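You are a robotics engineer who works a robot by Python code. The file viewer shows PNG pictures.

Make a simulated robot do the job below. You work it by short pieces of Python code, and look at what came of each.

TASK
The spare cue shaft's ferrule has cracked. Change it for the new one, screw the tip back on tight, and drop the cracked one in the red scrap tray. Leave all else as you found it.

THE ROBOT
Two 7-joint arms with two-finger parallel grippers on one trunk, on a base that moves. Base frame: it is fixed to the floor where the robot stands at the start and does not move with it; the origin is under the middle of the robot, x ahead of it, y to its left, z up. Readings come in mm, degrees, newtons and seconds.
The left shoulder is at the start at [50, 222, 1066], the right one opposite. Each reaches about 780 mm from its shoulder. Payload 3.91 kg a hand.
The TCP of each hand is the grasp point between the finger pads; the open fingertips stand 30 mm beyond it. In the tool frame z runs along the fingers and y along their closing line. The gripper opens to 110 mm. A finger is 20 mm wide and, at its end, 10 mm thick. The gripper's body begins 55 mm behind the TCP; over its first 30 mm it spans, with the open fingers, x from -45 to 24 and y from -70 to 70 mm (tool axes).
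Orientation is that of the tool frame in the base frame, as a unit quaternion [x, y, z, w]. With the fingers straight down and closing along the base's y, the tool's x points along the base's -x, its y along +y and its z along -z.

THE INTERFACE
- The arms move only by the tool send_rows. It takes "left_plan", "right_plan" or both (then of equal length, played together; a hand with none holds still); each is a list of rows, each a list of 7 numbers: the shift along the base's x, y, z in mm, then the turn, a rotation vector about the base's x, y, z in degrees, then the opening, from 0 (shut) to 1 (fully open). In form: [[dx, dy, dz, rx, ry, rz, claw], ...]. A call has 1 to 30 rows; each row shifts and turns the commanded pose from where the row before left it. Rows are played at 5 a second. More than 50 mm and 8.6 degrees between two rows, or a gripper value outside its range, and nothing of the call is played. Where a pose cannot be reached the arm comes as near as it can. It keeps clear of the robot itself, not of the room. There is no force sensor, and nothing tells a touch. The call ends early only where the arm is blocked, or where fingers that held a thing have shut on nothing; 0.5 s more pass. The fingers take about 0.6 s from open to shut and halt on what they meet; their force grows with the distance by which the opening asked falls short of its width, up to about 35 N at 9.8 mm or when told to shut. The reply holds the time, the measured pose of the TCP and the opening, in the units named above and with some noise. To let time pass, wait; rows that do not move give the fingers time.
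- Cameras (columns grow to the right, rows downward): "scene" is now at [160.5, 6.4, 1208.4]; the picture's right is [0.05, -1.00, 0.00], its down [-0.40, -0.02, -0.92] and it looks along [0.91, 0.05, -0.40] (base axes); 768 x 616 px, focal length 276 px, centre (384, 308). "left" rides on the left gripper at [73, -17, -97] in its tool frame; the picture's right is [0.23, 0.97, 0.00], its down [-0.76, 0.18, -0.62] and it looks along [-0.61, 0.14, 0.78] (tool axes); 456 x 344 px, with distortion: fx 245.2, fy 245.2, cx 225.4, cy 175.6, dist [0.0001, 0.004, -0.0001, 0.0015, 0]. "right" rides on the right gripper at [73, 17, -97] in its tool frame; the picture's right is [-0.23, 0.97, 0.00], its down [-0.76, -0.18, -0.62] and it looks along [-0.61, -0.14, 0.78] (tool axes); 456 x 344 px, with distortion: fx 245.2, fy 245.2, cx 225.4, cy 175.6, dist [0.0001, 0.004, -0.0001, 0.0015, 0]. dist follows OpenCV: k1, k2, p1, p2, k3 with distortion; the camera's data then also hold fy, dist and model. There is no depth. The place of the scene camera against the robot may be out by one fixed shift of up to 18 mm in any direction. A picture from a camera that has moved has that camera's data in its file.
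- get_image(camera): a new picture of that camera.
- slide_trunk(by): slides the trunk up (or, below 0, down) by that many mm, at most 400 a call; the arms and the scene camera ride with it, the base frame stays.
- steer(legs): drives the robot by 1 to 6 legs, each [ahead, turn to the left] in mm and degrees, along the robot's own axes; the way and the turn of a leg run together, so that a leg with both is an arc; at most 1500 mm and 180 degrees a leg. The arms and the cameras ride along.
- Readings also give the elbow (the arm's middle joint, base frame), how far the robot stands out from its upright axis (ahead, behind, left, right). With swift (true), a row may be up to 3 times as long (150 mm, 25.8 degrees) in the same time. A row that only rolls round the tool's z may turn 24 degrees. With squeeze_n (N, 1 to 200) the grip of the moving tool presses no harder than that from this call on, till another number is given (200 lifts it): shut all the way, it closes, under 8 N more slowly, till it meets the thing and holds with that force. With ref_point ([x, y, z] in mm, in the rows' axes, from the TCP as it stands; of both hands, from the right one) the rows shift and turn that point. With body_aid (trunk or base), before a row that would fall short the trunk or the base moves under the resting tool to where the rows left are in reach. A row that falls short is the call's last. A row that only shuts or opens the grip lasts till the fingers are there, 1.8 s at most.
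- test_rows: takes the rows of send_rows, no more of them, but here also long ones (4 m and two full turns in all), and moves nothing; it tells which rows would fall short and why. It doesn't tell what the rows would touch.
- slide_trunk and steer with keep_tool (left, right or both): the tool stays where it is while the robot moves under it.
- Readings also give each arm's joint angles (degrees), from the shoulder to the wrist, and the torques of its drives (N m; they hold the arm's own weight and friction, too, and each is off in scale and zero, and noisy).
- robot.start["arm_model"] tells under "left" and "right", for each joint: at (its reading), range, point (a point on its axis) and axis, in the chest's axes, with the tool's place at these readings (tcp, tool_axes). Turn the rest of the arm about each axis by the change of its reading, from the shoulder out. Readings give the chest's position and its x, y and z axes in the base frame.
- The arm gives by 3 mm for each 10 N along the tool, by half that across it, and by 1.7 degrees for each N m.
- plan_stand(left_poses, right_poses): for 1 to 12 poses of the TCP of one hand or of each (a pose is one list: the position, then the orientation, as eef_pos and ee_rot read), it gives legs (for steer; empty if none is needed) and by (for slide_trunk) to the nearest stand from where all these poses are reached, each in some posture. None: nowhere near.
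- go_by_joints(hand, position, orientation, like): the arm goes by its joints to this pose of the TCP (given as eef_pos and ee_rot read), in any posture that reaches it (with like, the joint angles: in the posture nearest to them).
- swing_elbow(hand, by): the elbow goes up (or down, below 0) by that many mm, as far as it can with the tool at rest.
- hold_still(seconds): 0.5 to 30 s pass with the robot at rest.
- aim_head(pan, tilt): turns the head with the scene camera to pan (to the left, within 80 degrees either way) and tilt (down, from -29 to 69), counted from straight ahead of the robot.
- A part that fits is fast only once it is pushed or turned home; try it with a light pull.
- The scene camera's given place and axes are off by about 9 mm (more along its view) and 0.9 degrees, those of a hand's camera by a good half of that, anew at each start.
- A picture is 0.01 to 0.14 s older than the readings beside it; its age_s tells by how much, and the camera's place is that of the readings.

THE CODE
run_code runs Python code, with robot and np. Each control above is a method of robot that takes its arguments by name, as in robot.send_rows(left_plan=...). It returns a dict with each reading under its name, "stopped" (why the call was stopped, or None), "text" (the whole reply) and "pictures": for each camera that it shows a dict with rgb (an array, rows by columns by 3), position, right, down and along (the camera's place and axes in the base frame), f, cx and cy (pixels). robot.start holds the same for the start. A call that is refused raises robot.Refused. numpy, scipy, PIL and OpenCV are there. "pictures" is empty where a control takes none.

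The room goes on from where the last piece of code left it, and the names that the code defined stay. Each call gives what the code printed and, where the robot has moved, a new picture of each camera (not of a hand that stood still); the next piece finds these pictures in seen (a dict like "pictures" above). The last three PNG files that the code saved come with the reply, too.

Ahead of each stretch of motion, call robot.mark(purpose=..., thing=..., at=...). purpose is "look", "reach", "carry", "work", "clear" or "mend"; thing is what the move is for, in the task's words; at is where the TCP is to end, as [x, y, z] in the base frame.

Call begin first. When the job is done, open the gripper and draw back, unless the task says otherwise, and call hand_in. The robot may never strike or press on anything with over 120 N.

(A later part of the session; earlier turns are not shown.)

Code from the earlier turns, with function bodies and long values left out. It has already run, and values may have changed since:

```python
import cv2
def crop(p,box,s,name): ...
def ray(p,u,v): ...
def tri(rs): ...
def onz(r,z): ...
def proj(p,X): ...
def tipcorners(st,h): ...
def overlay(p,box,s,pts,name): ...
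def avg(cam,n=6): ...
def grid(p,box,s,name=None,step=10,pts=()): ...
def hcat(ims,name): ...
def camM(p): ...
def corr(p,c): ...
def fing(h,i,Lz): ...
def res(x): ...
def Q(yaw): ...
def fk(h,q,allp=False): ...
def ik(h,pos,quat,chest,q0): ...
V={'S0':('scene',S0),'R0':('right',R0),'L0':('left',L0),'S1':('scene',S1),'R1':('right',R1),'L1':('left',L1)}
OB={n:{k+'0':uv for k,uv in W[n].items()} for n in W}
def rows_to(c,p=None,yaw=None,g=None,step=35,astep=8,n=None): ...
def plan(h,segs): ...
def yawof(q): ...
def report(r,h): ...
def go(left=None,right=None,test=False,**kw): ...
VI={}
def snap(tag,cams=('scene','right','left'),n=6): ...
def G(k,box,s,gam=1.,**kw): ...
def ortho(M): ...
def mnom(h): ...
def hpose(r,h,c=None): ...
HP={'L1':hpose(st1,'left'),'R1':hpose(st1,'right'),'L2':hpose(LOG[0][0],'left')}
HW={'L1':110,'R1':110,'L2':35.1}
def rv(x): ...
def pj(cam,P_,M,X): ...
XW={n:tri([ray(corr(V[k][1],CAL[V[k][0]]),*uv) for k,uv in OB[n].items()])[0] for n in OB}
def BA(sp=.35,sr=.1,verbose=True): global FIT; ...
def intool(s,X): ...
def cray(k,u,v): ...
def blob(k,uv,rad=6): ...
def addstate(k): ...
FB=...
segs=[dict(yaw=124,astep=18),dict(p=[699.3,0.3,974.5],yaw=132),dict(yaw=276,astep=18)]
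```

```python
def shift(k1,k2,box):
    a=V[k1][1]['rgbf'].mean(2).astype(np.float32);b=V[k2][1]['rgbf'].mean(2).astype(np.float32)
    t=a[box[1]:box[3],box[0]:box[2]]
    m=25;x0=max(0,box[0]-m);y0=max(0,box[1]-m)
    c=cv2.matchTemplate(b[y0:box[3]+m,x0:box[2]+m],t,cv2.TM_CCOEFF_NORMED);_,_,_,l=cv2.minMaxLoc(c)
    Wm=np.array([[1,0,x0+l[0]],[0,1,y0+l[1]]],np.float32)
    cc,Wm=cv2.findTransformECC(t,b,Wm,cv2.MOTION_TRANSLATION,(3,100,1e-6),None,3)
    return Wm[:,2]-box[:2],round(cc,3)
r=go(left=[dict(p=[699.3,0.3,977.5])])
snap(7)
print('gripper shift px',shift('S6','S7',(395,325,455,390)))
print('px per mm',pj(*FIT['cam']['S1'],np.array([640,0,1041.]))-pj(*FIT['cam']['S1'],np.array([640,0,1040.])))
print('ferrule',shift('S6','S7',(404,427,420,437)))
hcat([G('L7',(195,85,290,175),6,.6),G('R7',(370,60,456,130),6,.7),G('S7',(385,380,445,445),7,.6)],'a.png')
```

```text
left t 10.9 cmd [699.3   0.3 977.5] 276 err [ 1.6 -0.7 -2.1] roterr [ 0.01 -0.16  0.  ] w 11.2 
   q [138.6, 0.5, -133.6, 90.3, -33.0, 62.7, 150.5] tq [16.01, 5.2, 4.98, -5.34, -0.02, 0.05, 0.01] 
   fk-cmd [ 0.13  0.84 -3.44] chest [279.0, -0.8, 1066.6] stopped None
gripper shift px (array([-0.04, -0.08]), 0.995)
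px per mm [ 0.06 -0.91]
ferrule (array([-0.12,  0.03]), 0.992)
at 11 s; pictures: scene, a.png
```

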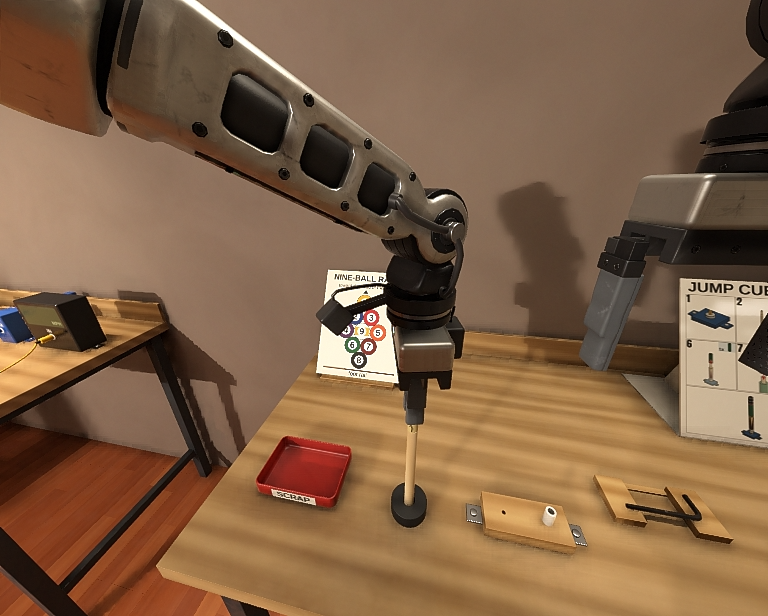

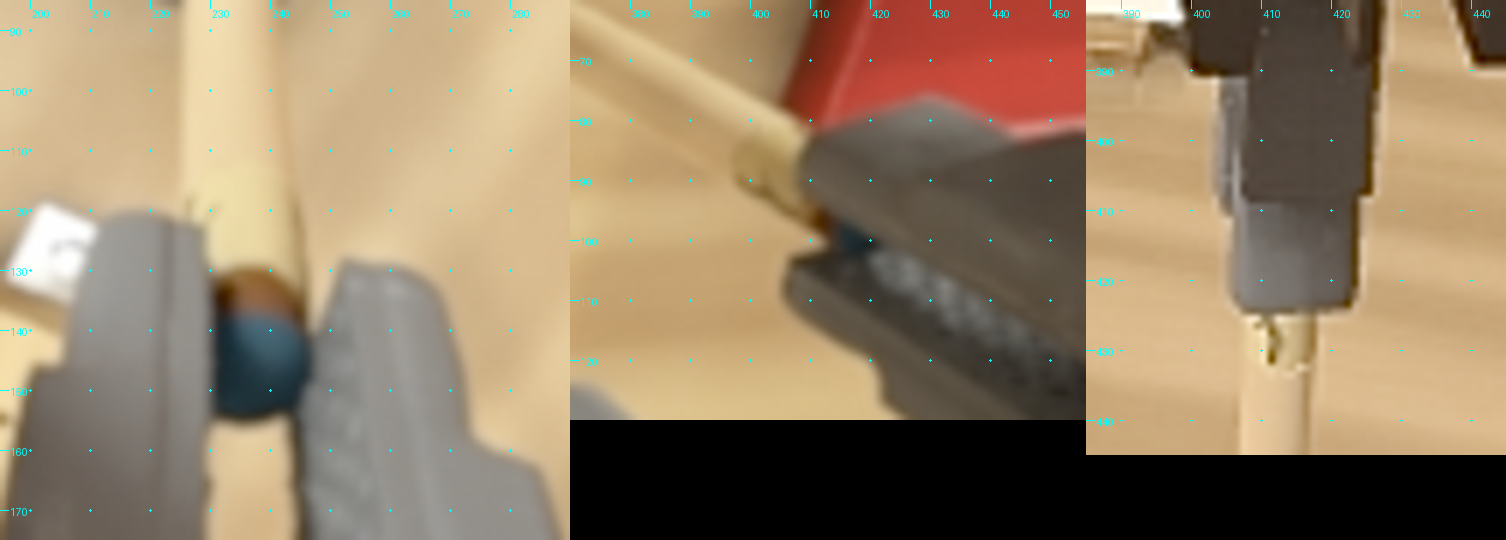

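```python
robot.mark(purpose='work',thing='cue tip',at=[699.3,0.3,974])
r=go(left=[dict(p=[699.3,0.3,974.0]),dict(g=.2),dict(yaw=-45,astep=23)])
snap(8)
print('tip',shift('L3','L8',(222,132,250,160)),'crack',shift('L3','L8',(227,110,243,127)),'hole',shift('L3','L8',(75,80,180,155)))
hcat([G('L3',(205,95,275,165),10,.6),G('L8',(205,95,275,165),10,.6)],'a.png')
hcat([G('S3',(395,395,435,440),14,.6),G('S8',(395,395,435,440),14,.6)],'b.png')
```

```text
left t 14.7 cmd [699.3   0.3 974. ] -45 err [ 1.7 -0.8  1.4] roterr [-0.21  0.09 -0.39] w 22.2 
   q [105.3, 14.2, -90.5, 89.8, -75.0, 93.2, -149.1] tq [15.32, -0.22, 7.42, -1.57, 0.11, 0.11, 0.05] 
   fk-cmd [0.73 0.76 0.84] chest [279.7, -0.0, 1064.7] stopped None
tip (array([-0.8,  0. ]), 0.999) crack (array([-0.15, -1.55]), 0.885) hole (array([0.65, 0.2 ]), 0.997)
at 15 s; pictures: scene, left, a.png, b.png
```

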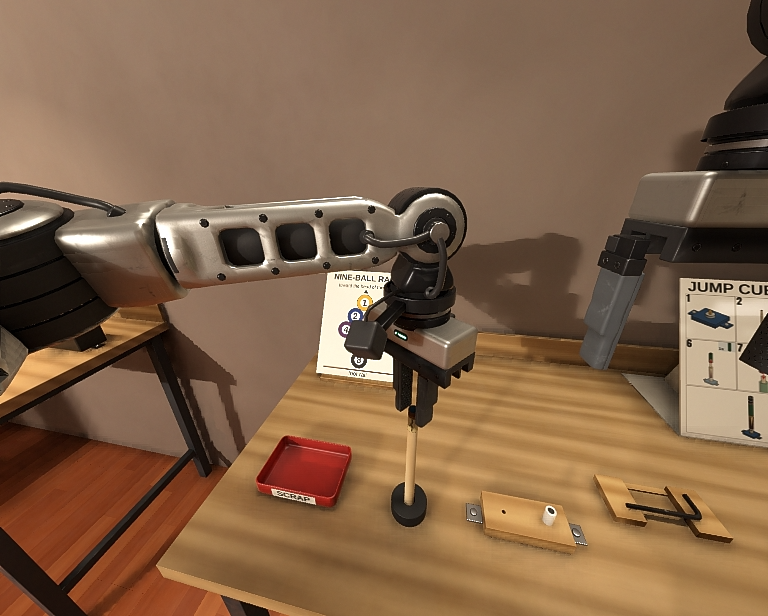

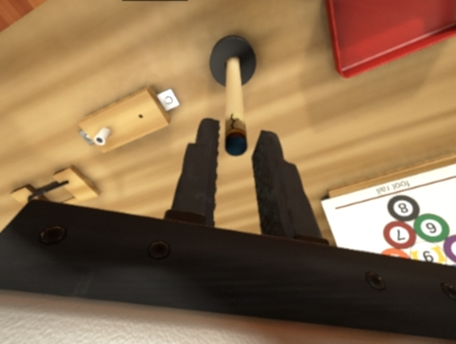

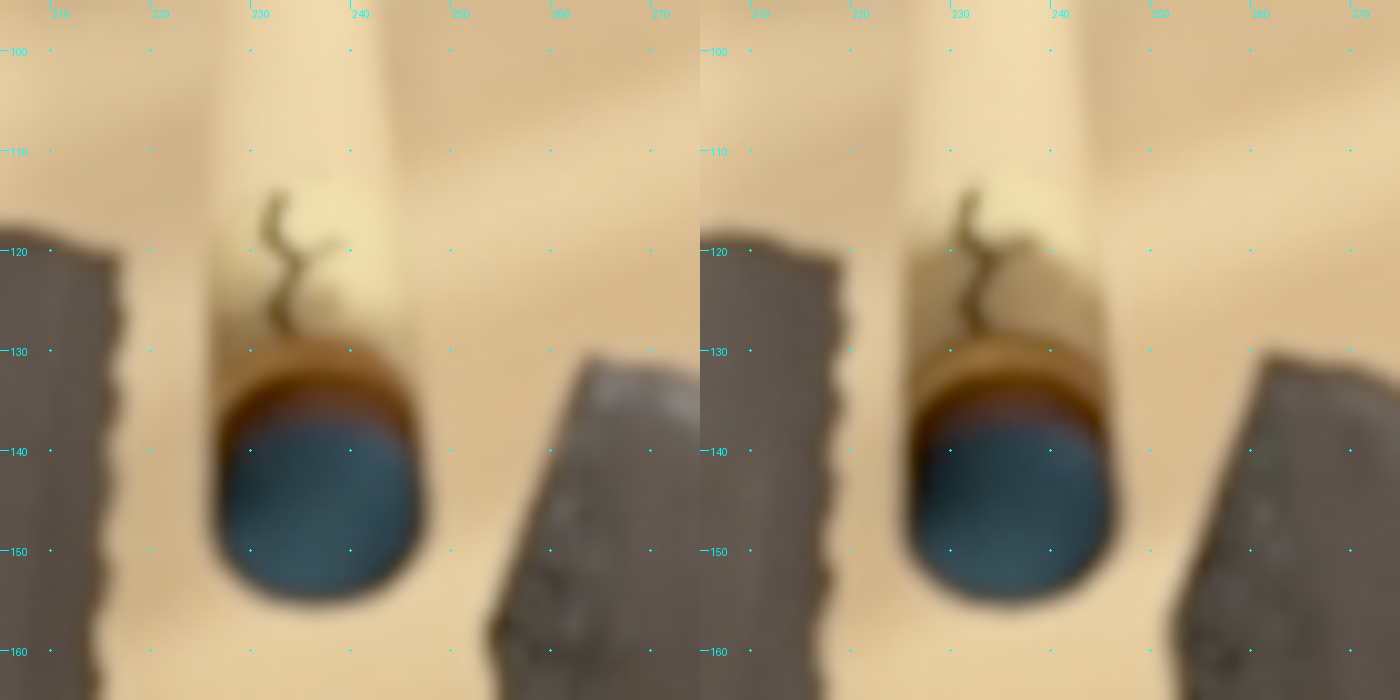

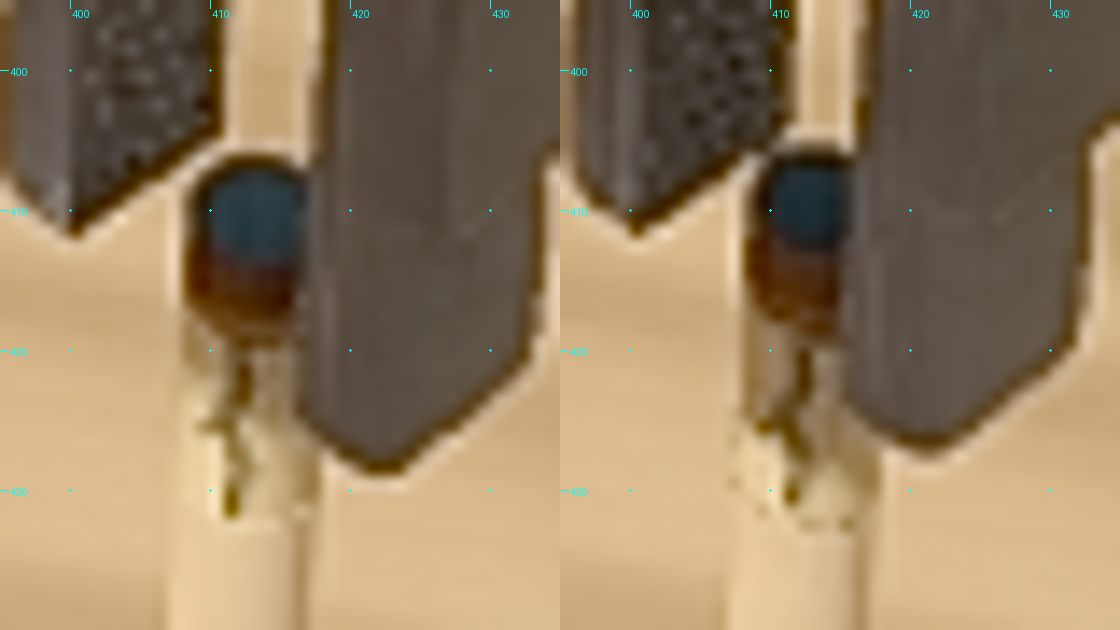

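```python
r=go(left=[dict(g=0),dict(yaw=115,astep=20),dict(p=[699.3,0.3,975.5],yaw=123),dict(yaw=283,astep=20),dict(p=[699.3,0.3,978.5],yaw=287)])
snap(9)
print('gripper shift px',shift('S7','S9',(403,395,425,428)))
hcat([G('L9',(195,85,290,175),6,.6),G('R9',(370,60,456,130),6,.7),G('S9',(385,380,445,445),7,.6)],'a.png')
```

```text
left t 19.2 cmd [699.3   0.3 978.5] 287 err [ 1.2  0.  -2.9] roterr [-0.02  0.16 -0.17] w 11.2 
   q [138.7, 0.3, -133.8, 89.9, -32.4, 63.0, 160.8] tq [15.66, 4.96, 4.89, -6.29, -0.02, 0.05, 0.1] 
   fk-cmd [ 0.5   0.58 -3.32] chest [280.5, -1.1, 1066.2] stopped None
gripper shift px (array([ 1.02, -0.72]), 0.939)
at 19 s; pictures: scene, left, a.png
```

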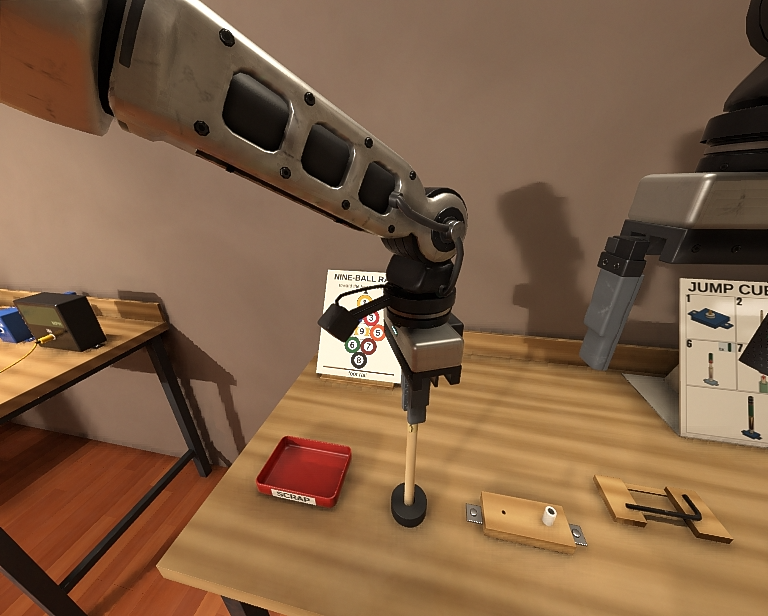

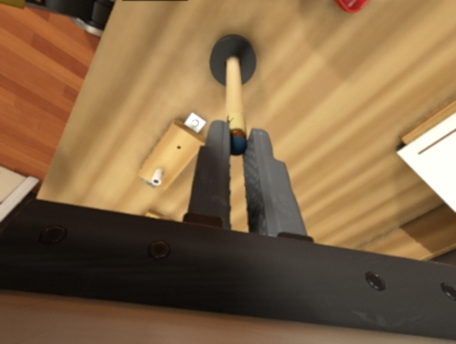

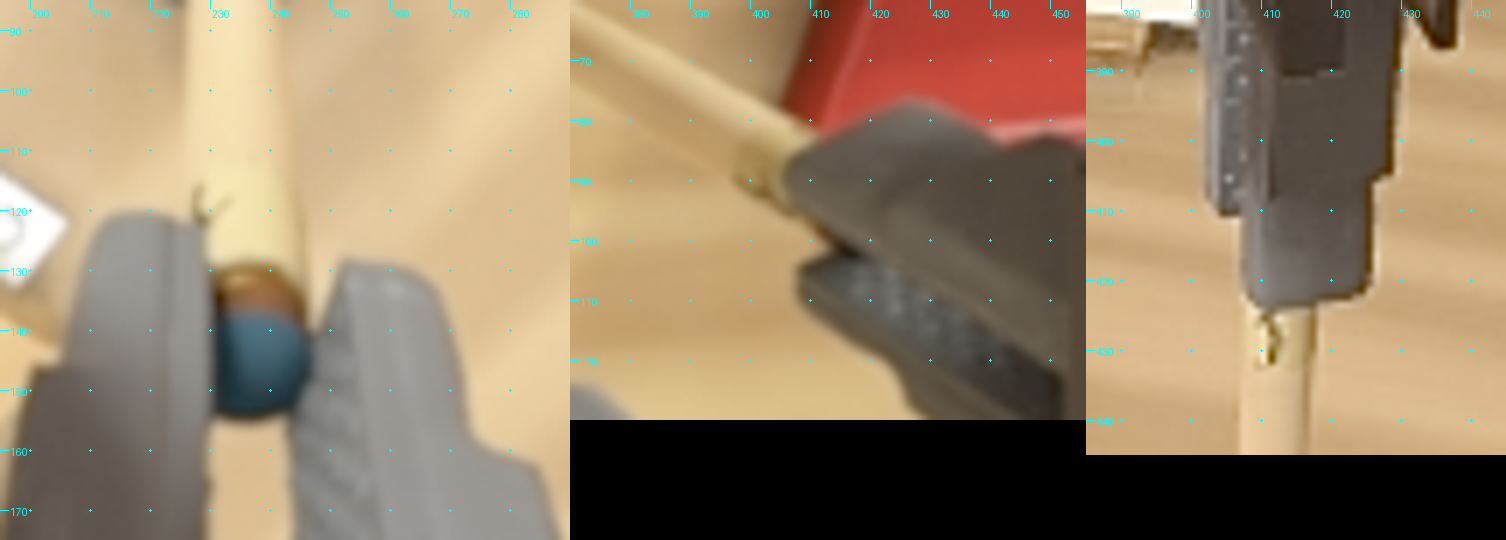

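```python
r=go(left=[dict(p=[699.3,0.3,974.8]),dict(g=.2),dict(yaw=-55,astep=23)])
snap(10)
print('tip',shift('L3','L10',(222,132,250,160)))
assert np.abs(shift('L3','L10',(222,132,250,160))[0]).max()<2
r=go(left=[dict(g=0),dict(yaw=115,astep=22),dict(p=[699.3,0.3,976.5],yaw=123),dict(yaw=283,astep=20),dict(p=[699.3,0.3,979.3],yaw=287)])
snap(11)
print('gripper shift px',shift('S9','S11',(395,325,455,390)))
hcat([G('L11',(195,85,290,175),6,.6),G('R11',(370,60,456,130),6,.7),G('S11',(385,380,445,445),7,.6)],'a.png')
hcat([G('L10',(205,95,275,165),10,.6),G('S10',(395,395,435,440),14,.6)],'b.png')
```

```text
left t 23.5 cmd [699.3   0.3 974.8] -55 err [1.1 0.4 0.8] roterr [-0.1   0.05 -0.28] w 22.3 
   q [104.4, 14.2, -89.3, 89.9, -75.9, 94.1, -159.0] tq [14.51, 0.85, 6.92, -0.92, 0.04, -0.02, -0.02] 
   fk-cmd [0.35 0.59 0.32] chest [279.4, -0.4, 1066.1] stopped None
tip (array([-1.07,  0.66]), 0.987)
left t 27.9 cmd [699.3   0.3 979.3] 287 err [ 1.1  0.  -3.7] roterr [-0.04 -0.25 -0.01] w 11.1 
   q [138.6, 0.7, -133.2, 90.2, -33.2, 63.1, 161.7] tq [17.01, 5.69, 5.46, -6.23, 0.03, 0.02, 0.05] 
   fk-cmd [-0.27  0.37 -3.23] chest [279.9, -0.4, 1066.5] stopped None
gripper shift px (array([ 0.13, -0.18]), 0.997)
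at 28 s; pictures: scene, a.png, b.png
```

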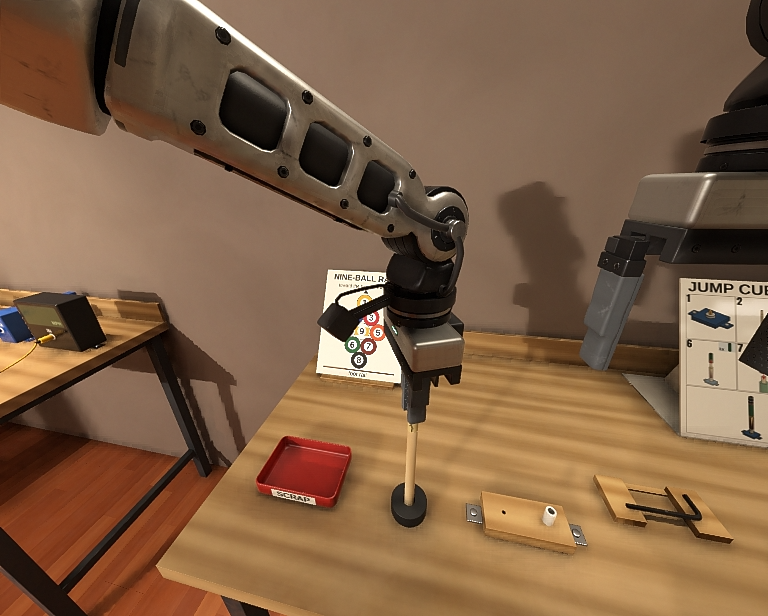

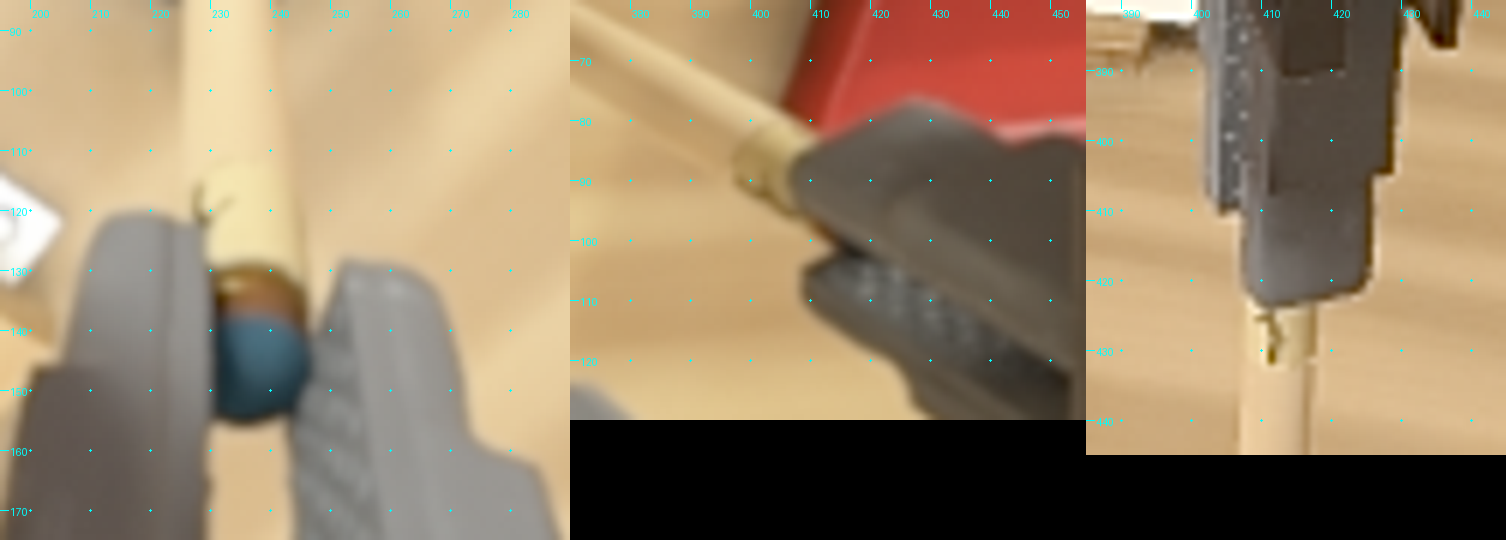

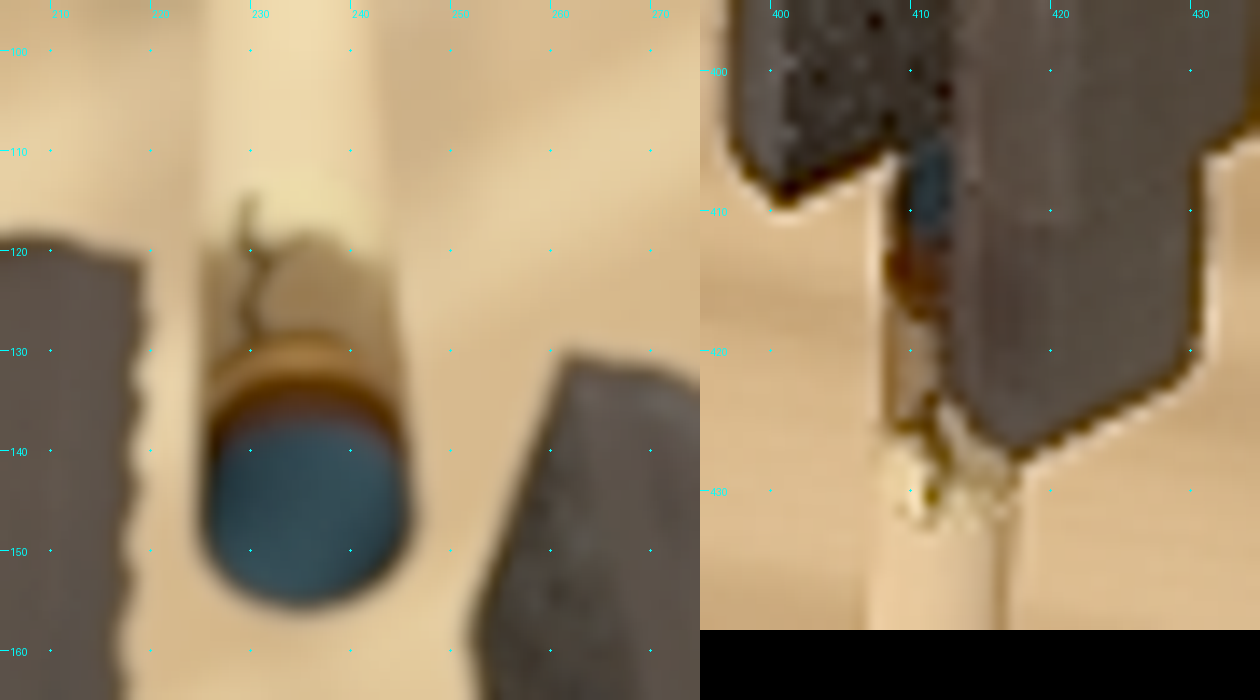

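```python
print('tip in hand',shift('L9','L11',(232,132,243,158)),'crack',shift('L9','L11',(226,112,238,122)))
def unstroke(z,tag):
    r=go(left=[dict(p=[699.3,0.3,z]),dict(g=.2),dict(yaw=-55,astep=23)])
    snap(tag)
    s=shift('L3','L%d'%tag,(222,132,250,160));print('tip',s)
    assert np.abs(s[0]).max()<2
    r=go(left=[dict(g=0),dict(yaw=115,astep=22),dict(p=[699.3,0.3,z+1.5],yaw=123),dict(yaw=283,astep=20),dict(p=[699.3,0.3,z+4.3],yaw=287)])
    snap(tag+1);t=tag+1
    print('gripper shift px',shift('S%d'%(t-2),'S%d'%t,(395,325,455,390)))
    hcat([G('L%d'%t,(195,85,290,175),6,.6),G('R%d'%t,(370,60,456,130),6,.7),G('S%d'%t,(385,380,445,445),7,.6)],'a.png')
    hcat([G('L%d'%tag,(205,95,275,165),10,.6),G('S%d'%tag,(395,395,435,440),14,.6)],'b.png')
unstroke(975.7,12)
```

```text
tip in hand (array([-0.22,  0.49]), 0.995) crack (array([ 0.32, -0.01]), 0.994)
left t 32.1 cmd [699.3   0.3 975.7] -55 err [ 0.7 -0.4  0.1] roterr [-0.15 -0.05 -0.28] w 22.1 
   q [104.2, 14.2, -88.8, 90.0, -76.3, 94.4, -158.6] tq [14.48, 0.46, 7.02, -1.33, 0.08, 0.05, 0.0] 
   fk-cmd [0.35 0.28 0.61] chest [279.4, -0.4, 1066.2] stopped None
tip (array([0.37, 0.31]), 0.988)
left t 36.5 cmd [699.3   0.3 980. ] 287 err [-0.3  0.6 -3.9] roterr [-0.07 -0.09 -0.01] w 11.1 
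   q [138.0, 1.1, -132.4, 90.0, -34.3, 63.8, 162.4] tq [17.0, 4.78, 5.31, -6.19, 0.03, 0.05, 0.04] 
   fk-cmd [-0.04  0.41 -3.73] chest [280.3, -1.1, 1064.8] stopped None
gripper shift px (array([ 0.32, -0.7 ]), 0.991)
at 36 s; pictures: scene, a.png, b.png
```

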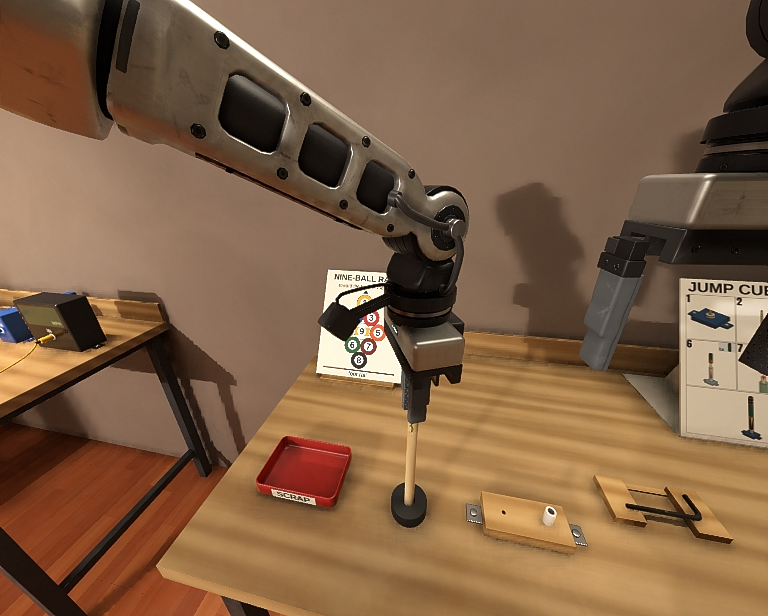

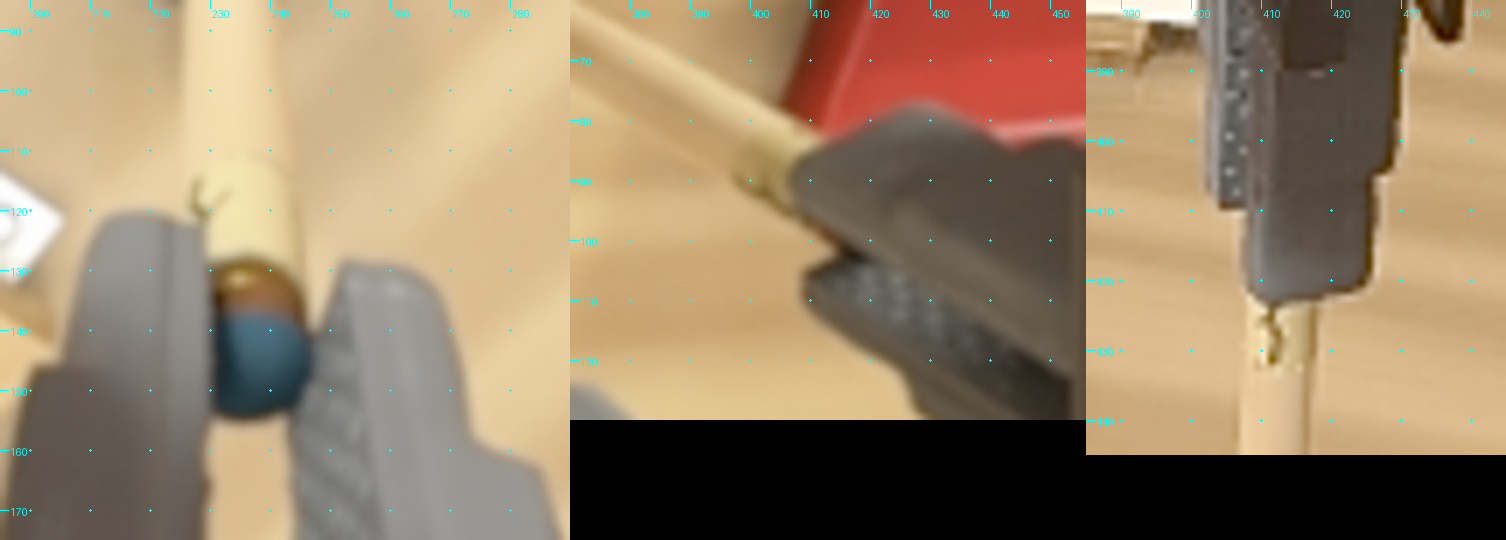

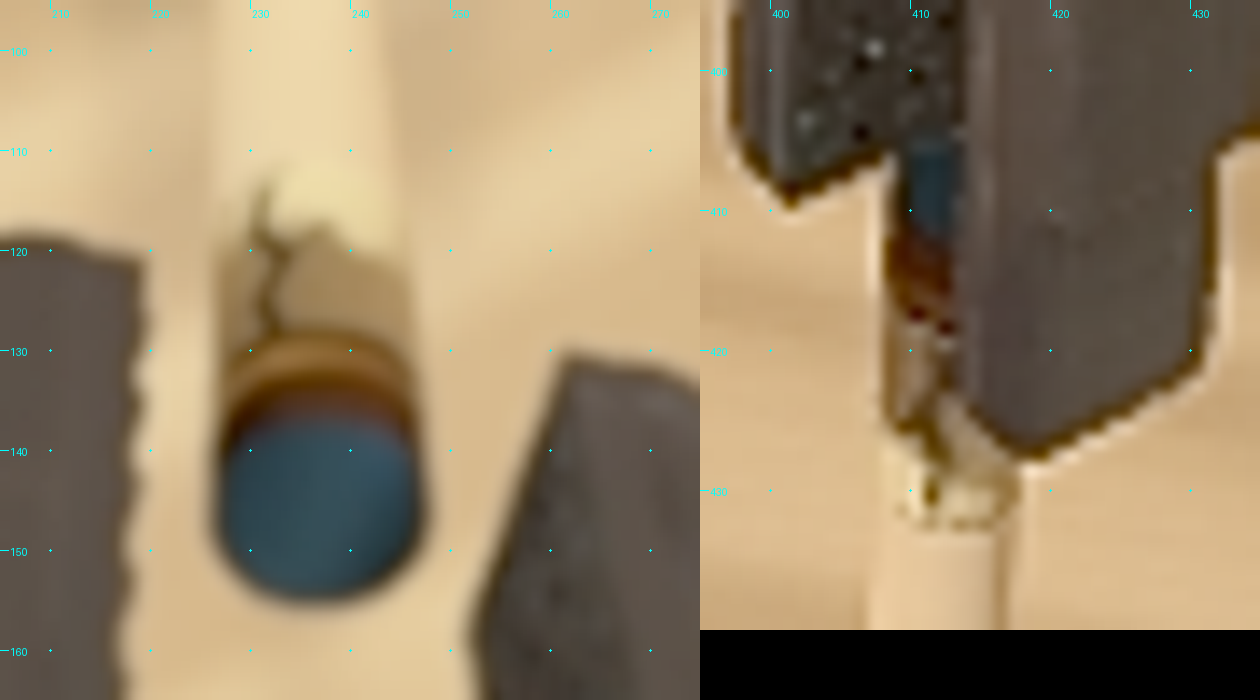

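```python
for a,b in(('L9','L11'),('L11','L13'),('L9','L13')):
    t=shift(a,b,(232,132,243,158));c=shift(a,b,(227,112,238,121));print(a,b,t,c,t[0]-c[0])
t=shift('L10','L12',(222,132,250,160));c=shift('L10','L12',(222,108,250,125));print(t,c)
hcat([G(k,(220,100,255,160),12,.6) for k in('L9','L11','L13')],'a.png')
hcat([G(k,(390,70,435,115),8,.6) for k in('R3','R8','R10','R12')],'b.png')
```

```text
L9 L11 (array([-0.22,  0.49]), 0.995) (array([ 0.29, -0.23]), 0.988) [-0.51  0.72]
L11 L13 (array([ 0.06, -0.74]), 0.991) (array([-0.28, -1.15]), 0.983) [0.35 0.41]
L9 L13 (array([-0.14, -0.18]), 0.996) (array([-0.2 , -1.15]), 0.988) [0.05 0.97]
(array([ 1.4, -0.4]), 0.997) (array([ 1.37, -0.84]), 0.988)
at 36 s; pictures: a.png, b.png
```

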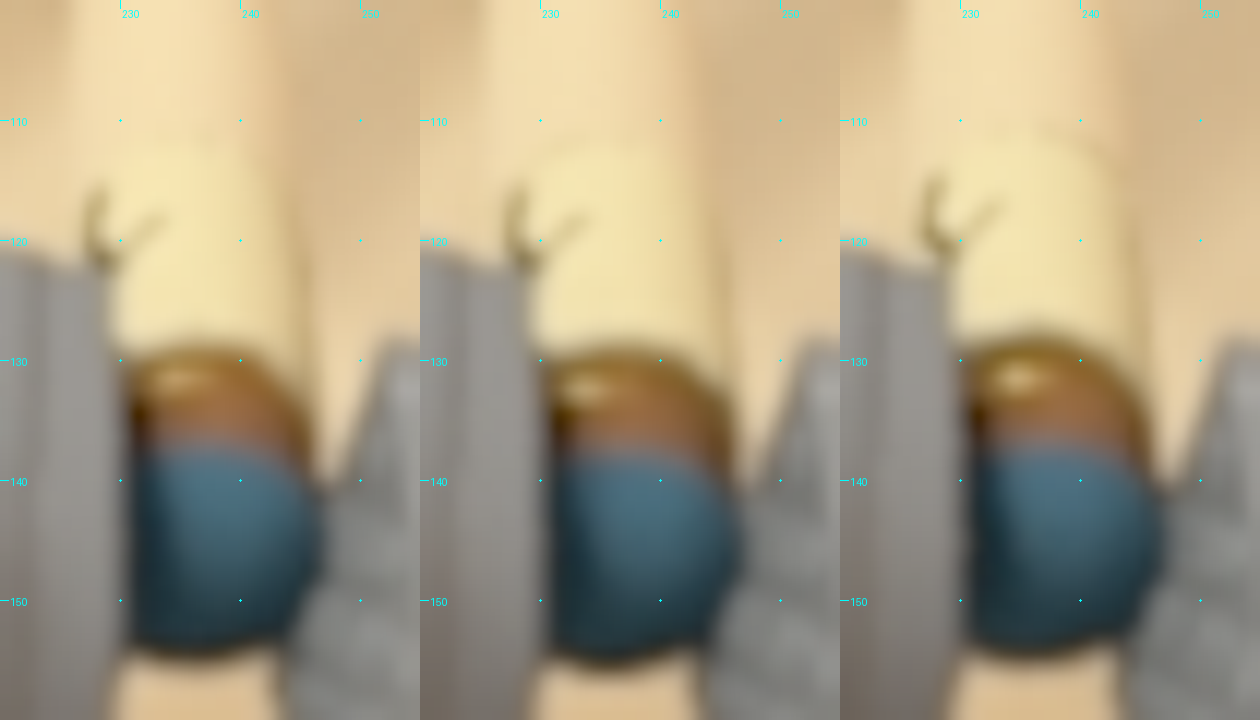

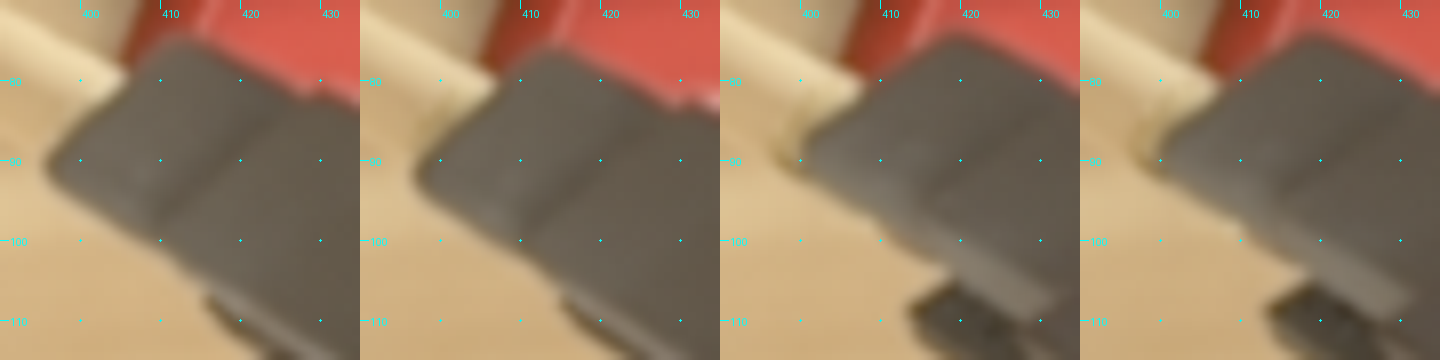

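```python
unstroke(976.2,14)
```

```text
left t 40.7 cmd [699.3   0.3 976.2] -55 err [-0.5  0.8 -0.3] roterr [-0.21 -0.15 -0.28] w 22.3 
   q [103.9, 14.2, -88.5, 90.0, -76.5, 94.6, -158.7] tq [14.35, 1.14, 7.13, -1.06, 0.0, -0.04, -0.02] 
   fk-cmd [ 0.21  0.18 -0.27] chest [279.8, -1.1, 1064.6] stopped None
tip (array([-0.49,  0.24]), 0.99)
left t 45.1 cmd [699.3   0.3 980.5] 287 err [-0.4  0.7 -3.9] roterr [-0.   -0.    0.09] w 11.1 
   q [137.5, 1.7, -131.6, 89.9, -35.2, 64.3, 163.0] tq [18.04, 4.65, 5.55, -6.25, 0.14, 0.0, 0.07] 
   fk-cmd [ 0.31  0.4  -3.16] chest [279.1, -0.6, 1065.5] stopped None
gripper shift px (array([-0.08, -0.86]), 0.994)
at 45 s; pictures: scene, a.png, b.png
```

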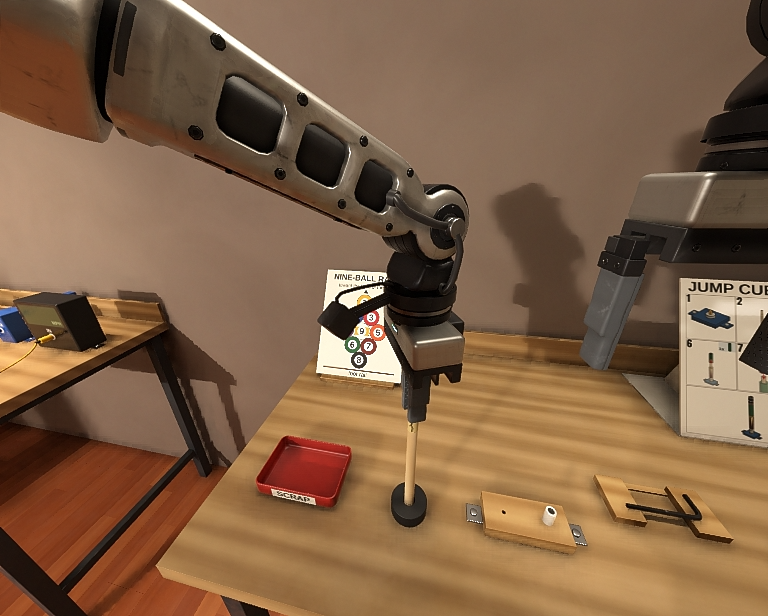

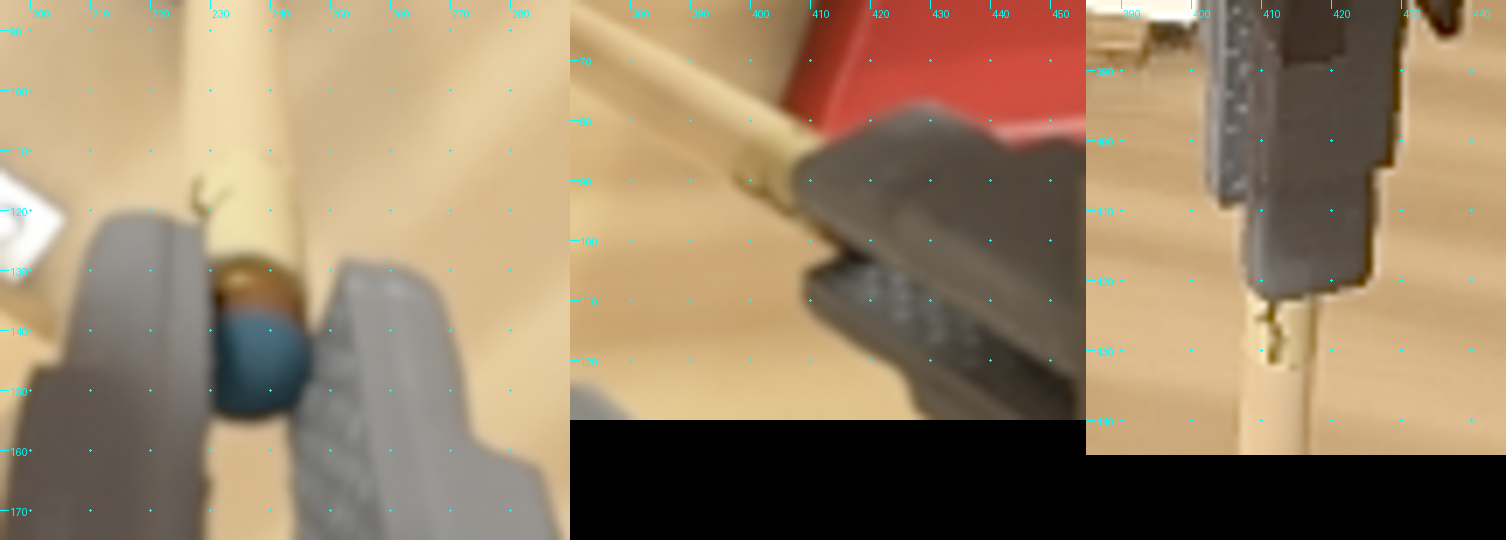

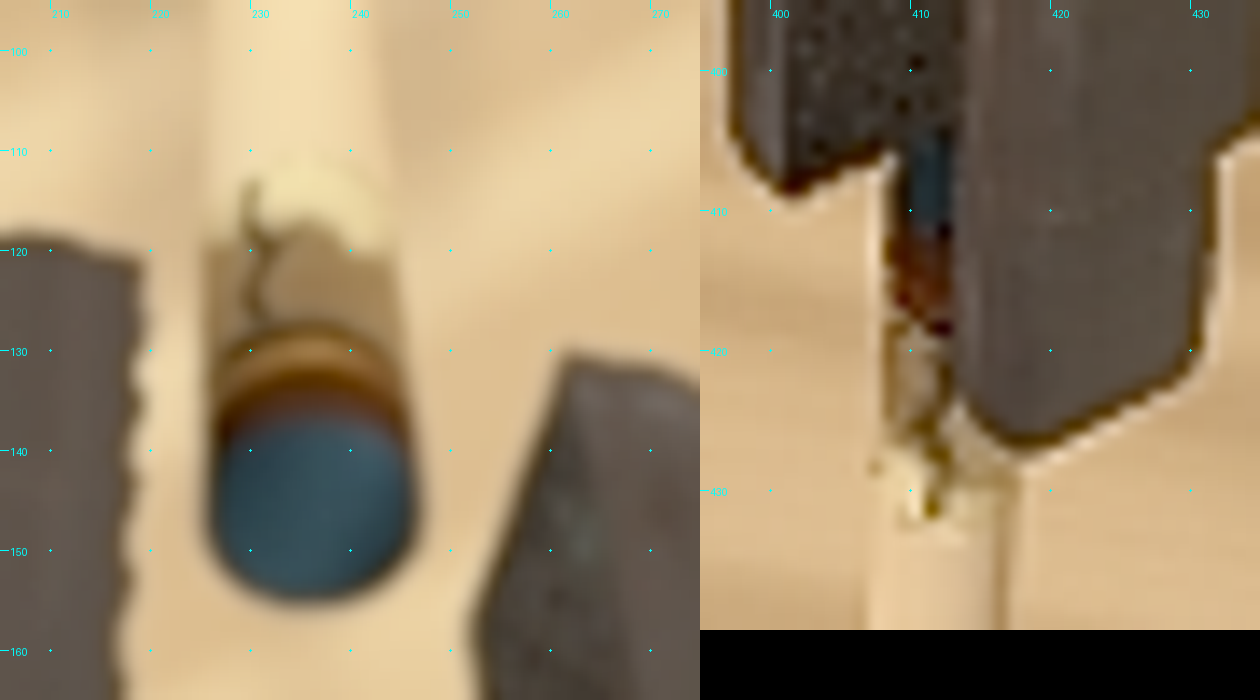

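```python
unstroke(976.8,16)
```

```text
left t 49.2 cmd [699.3   0.3 976.8] -55 err [-0.5  0.8 -0.2] roterr [-0.31 -0.1  -0.44] w 22.3 
   q [104.4, 14.3, -88.8, 89.9, -76.0, 94.4, -159.1] tq [13.98, 0.94, 7.16, -0.89, -0.07, -0.02, 0.02] 
   fk-cmd [0.53 0.71 1.01] chest [278.4, 0.0, 1064.6] stopped None
tip (array([-0.29,  0.1 ]), 0.99)
left t 53.7 cmd [699.3   0.3 981.1] 287 err [1.6 0.2 0.4] roterr [-0.14 -0.18  0.15] w 11.2 
   q [137.6, 2.0, -131.0, 89.6, -35.5, 65.0, 163.4] tq [13.25, 2.85, 3.91, -3.76, 0.07, -0.04, 0.06] 
   fk-cmd [ 0.63 -0.07  0.58] chest [278.4, 0.0, 1064.9] stopped None
gripper shift px (array([ 0.16, -4.2 ]), 0.951)
at 54 s; pictures: scene, left, a.png, b.png
```

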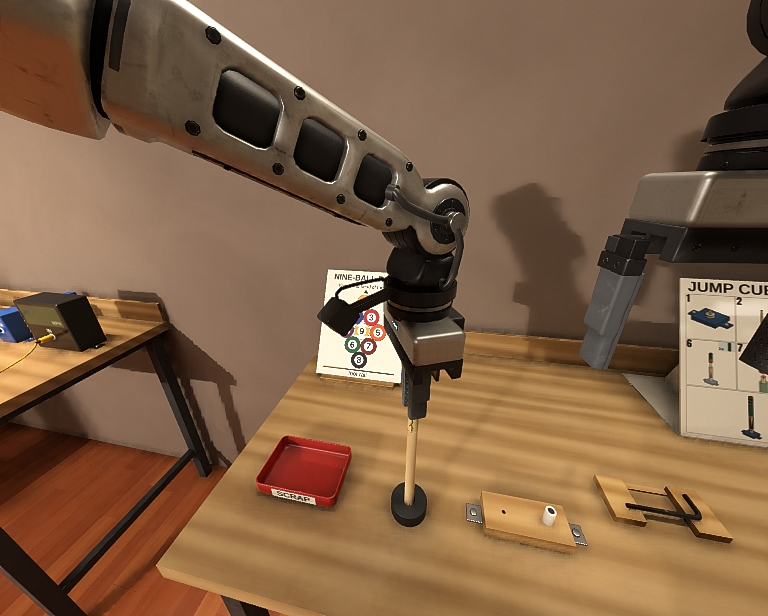

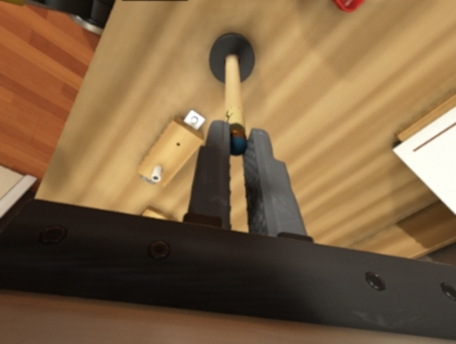

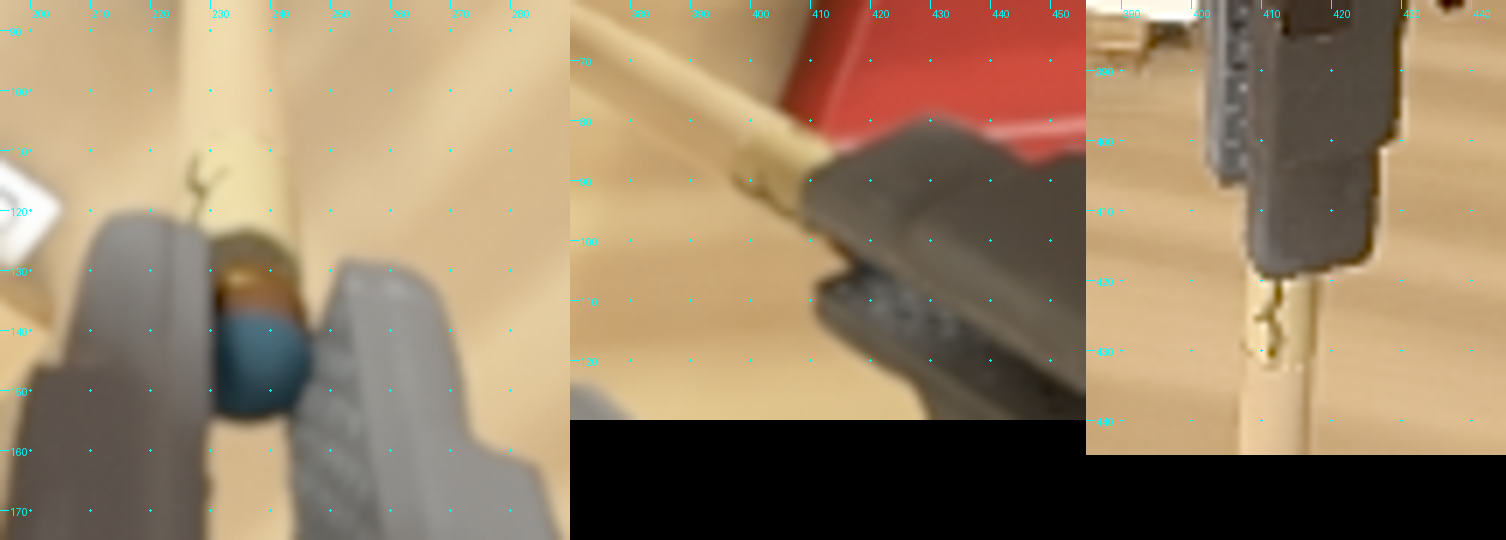

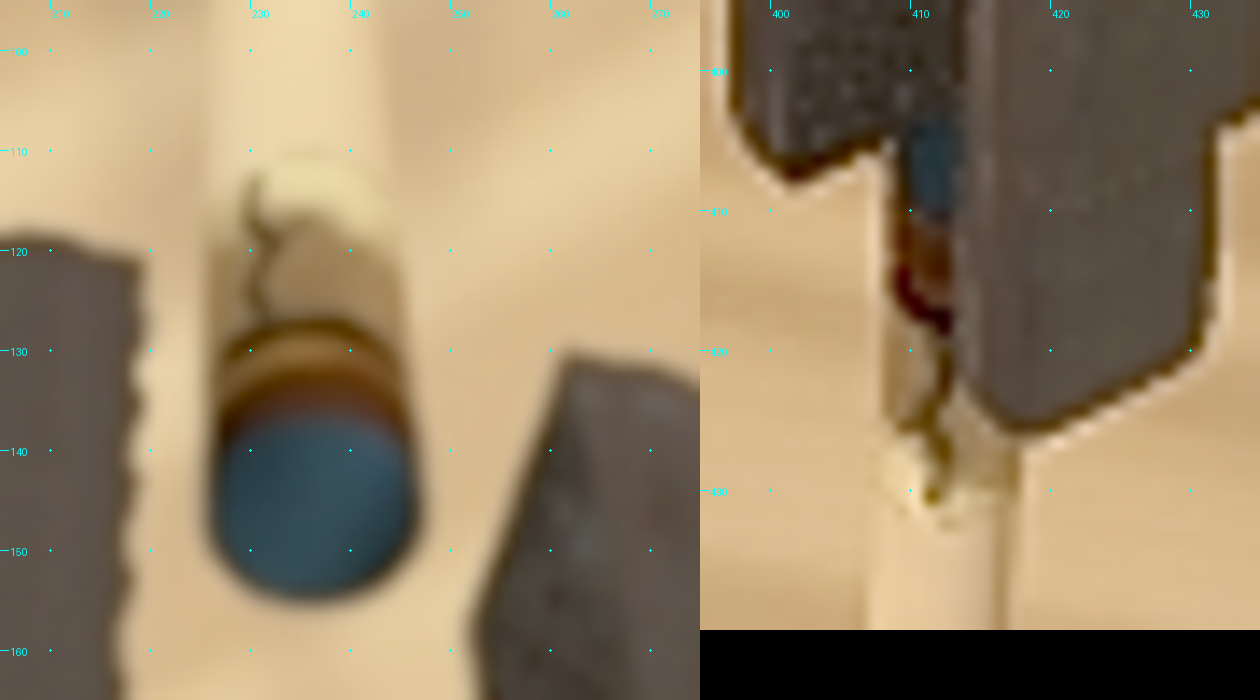

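```python
robot.mark(purpose='carry',thing='cue tip',at=[699.3,0.3,1003])
r=go(left=[dict(p=[699.3,0.3,1003],step=6)])
snap(18)
hcat([G('L18',(205,75,275,165),9,.6),G('S18',(390,380,440,445),12,.6)],'a.png')
G('R18',(380,60,456,130),10,.7).save('b.png')
```

```text
left t 54.9 cmd [ 699.3    0.3 1003. ] 287 err [ 0.5 -0.4  0.4] roterr [-0.14 -0.18  0.09] w 11.2 
   q [139.2, 2.6, -129.7, 87.9, -34.4, 68.5, 162.5] tq [12.94, 3.6, 4.12, -4.27, 0.06, 0.1, -0.07] 
   fk-cmd [0.14 0.08 1.1 ] chest [278.3, 0.0, 1064.9] stopped None
at 55 s; pictures: scene, left, a.png, b.png
```

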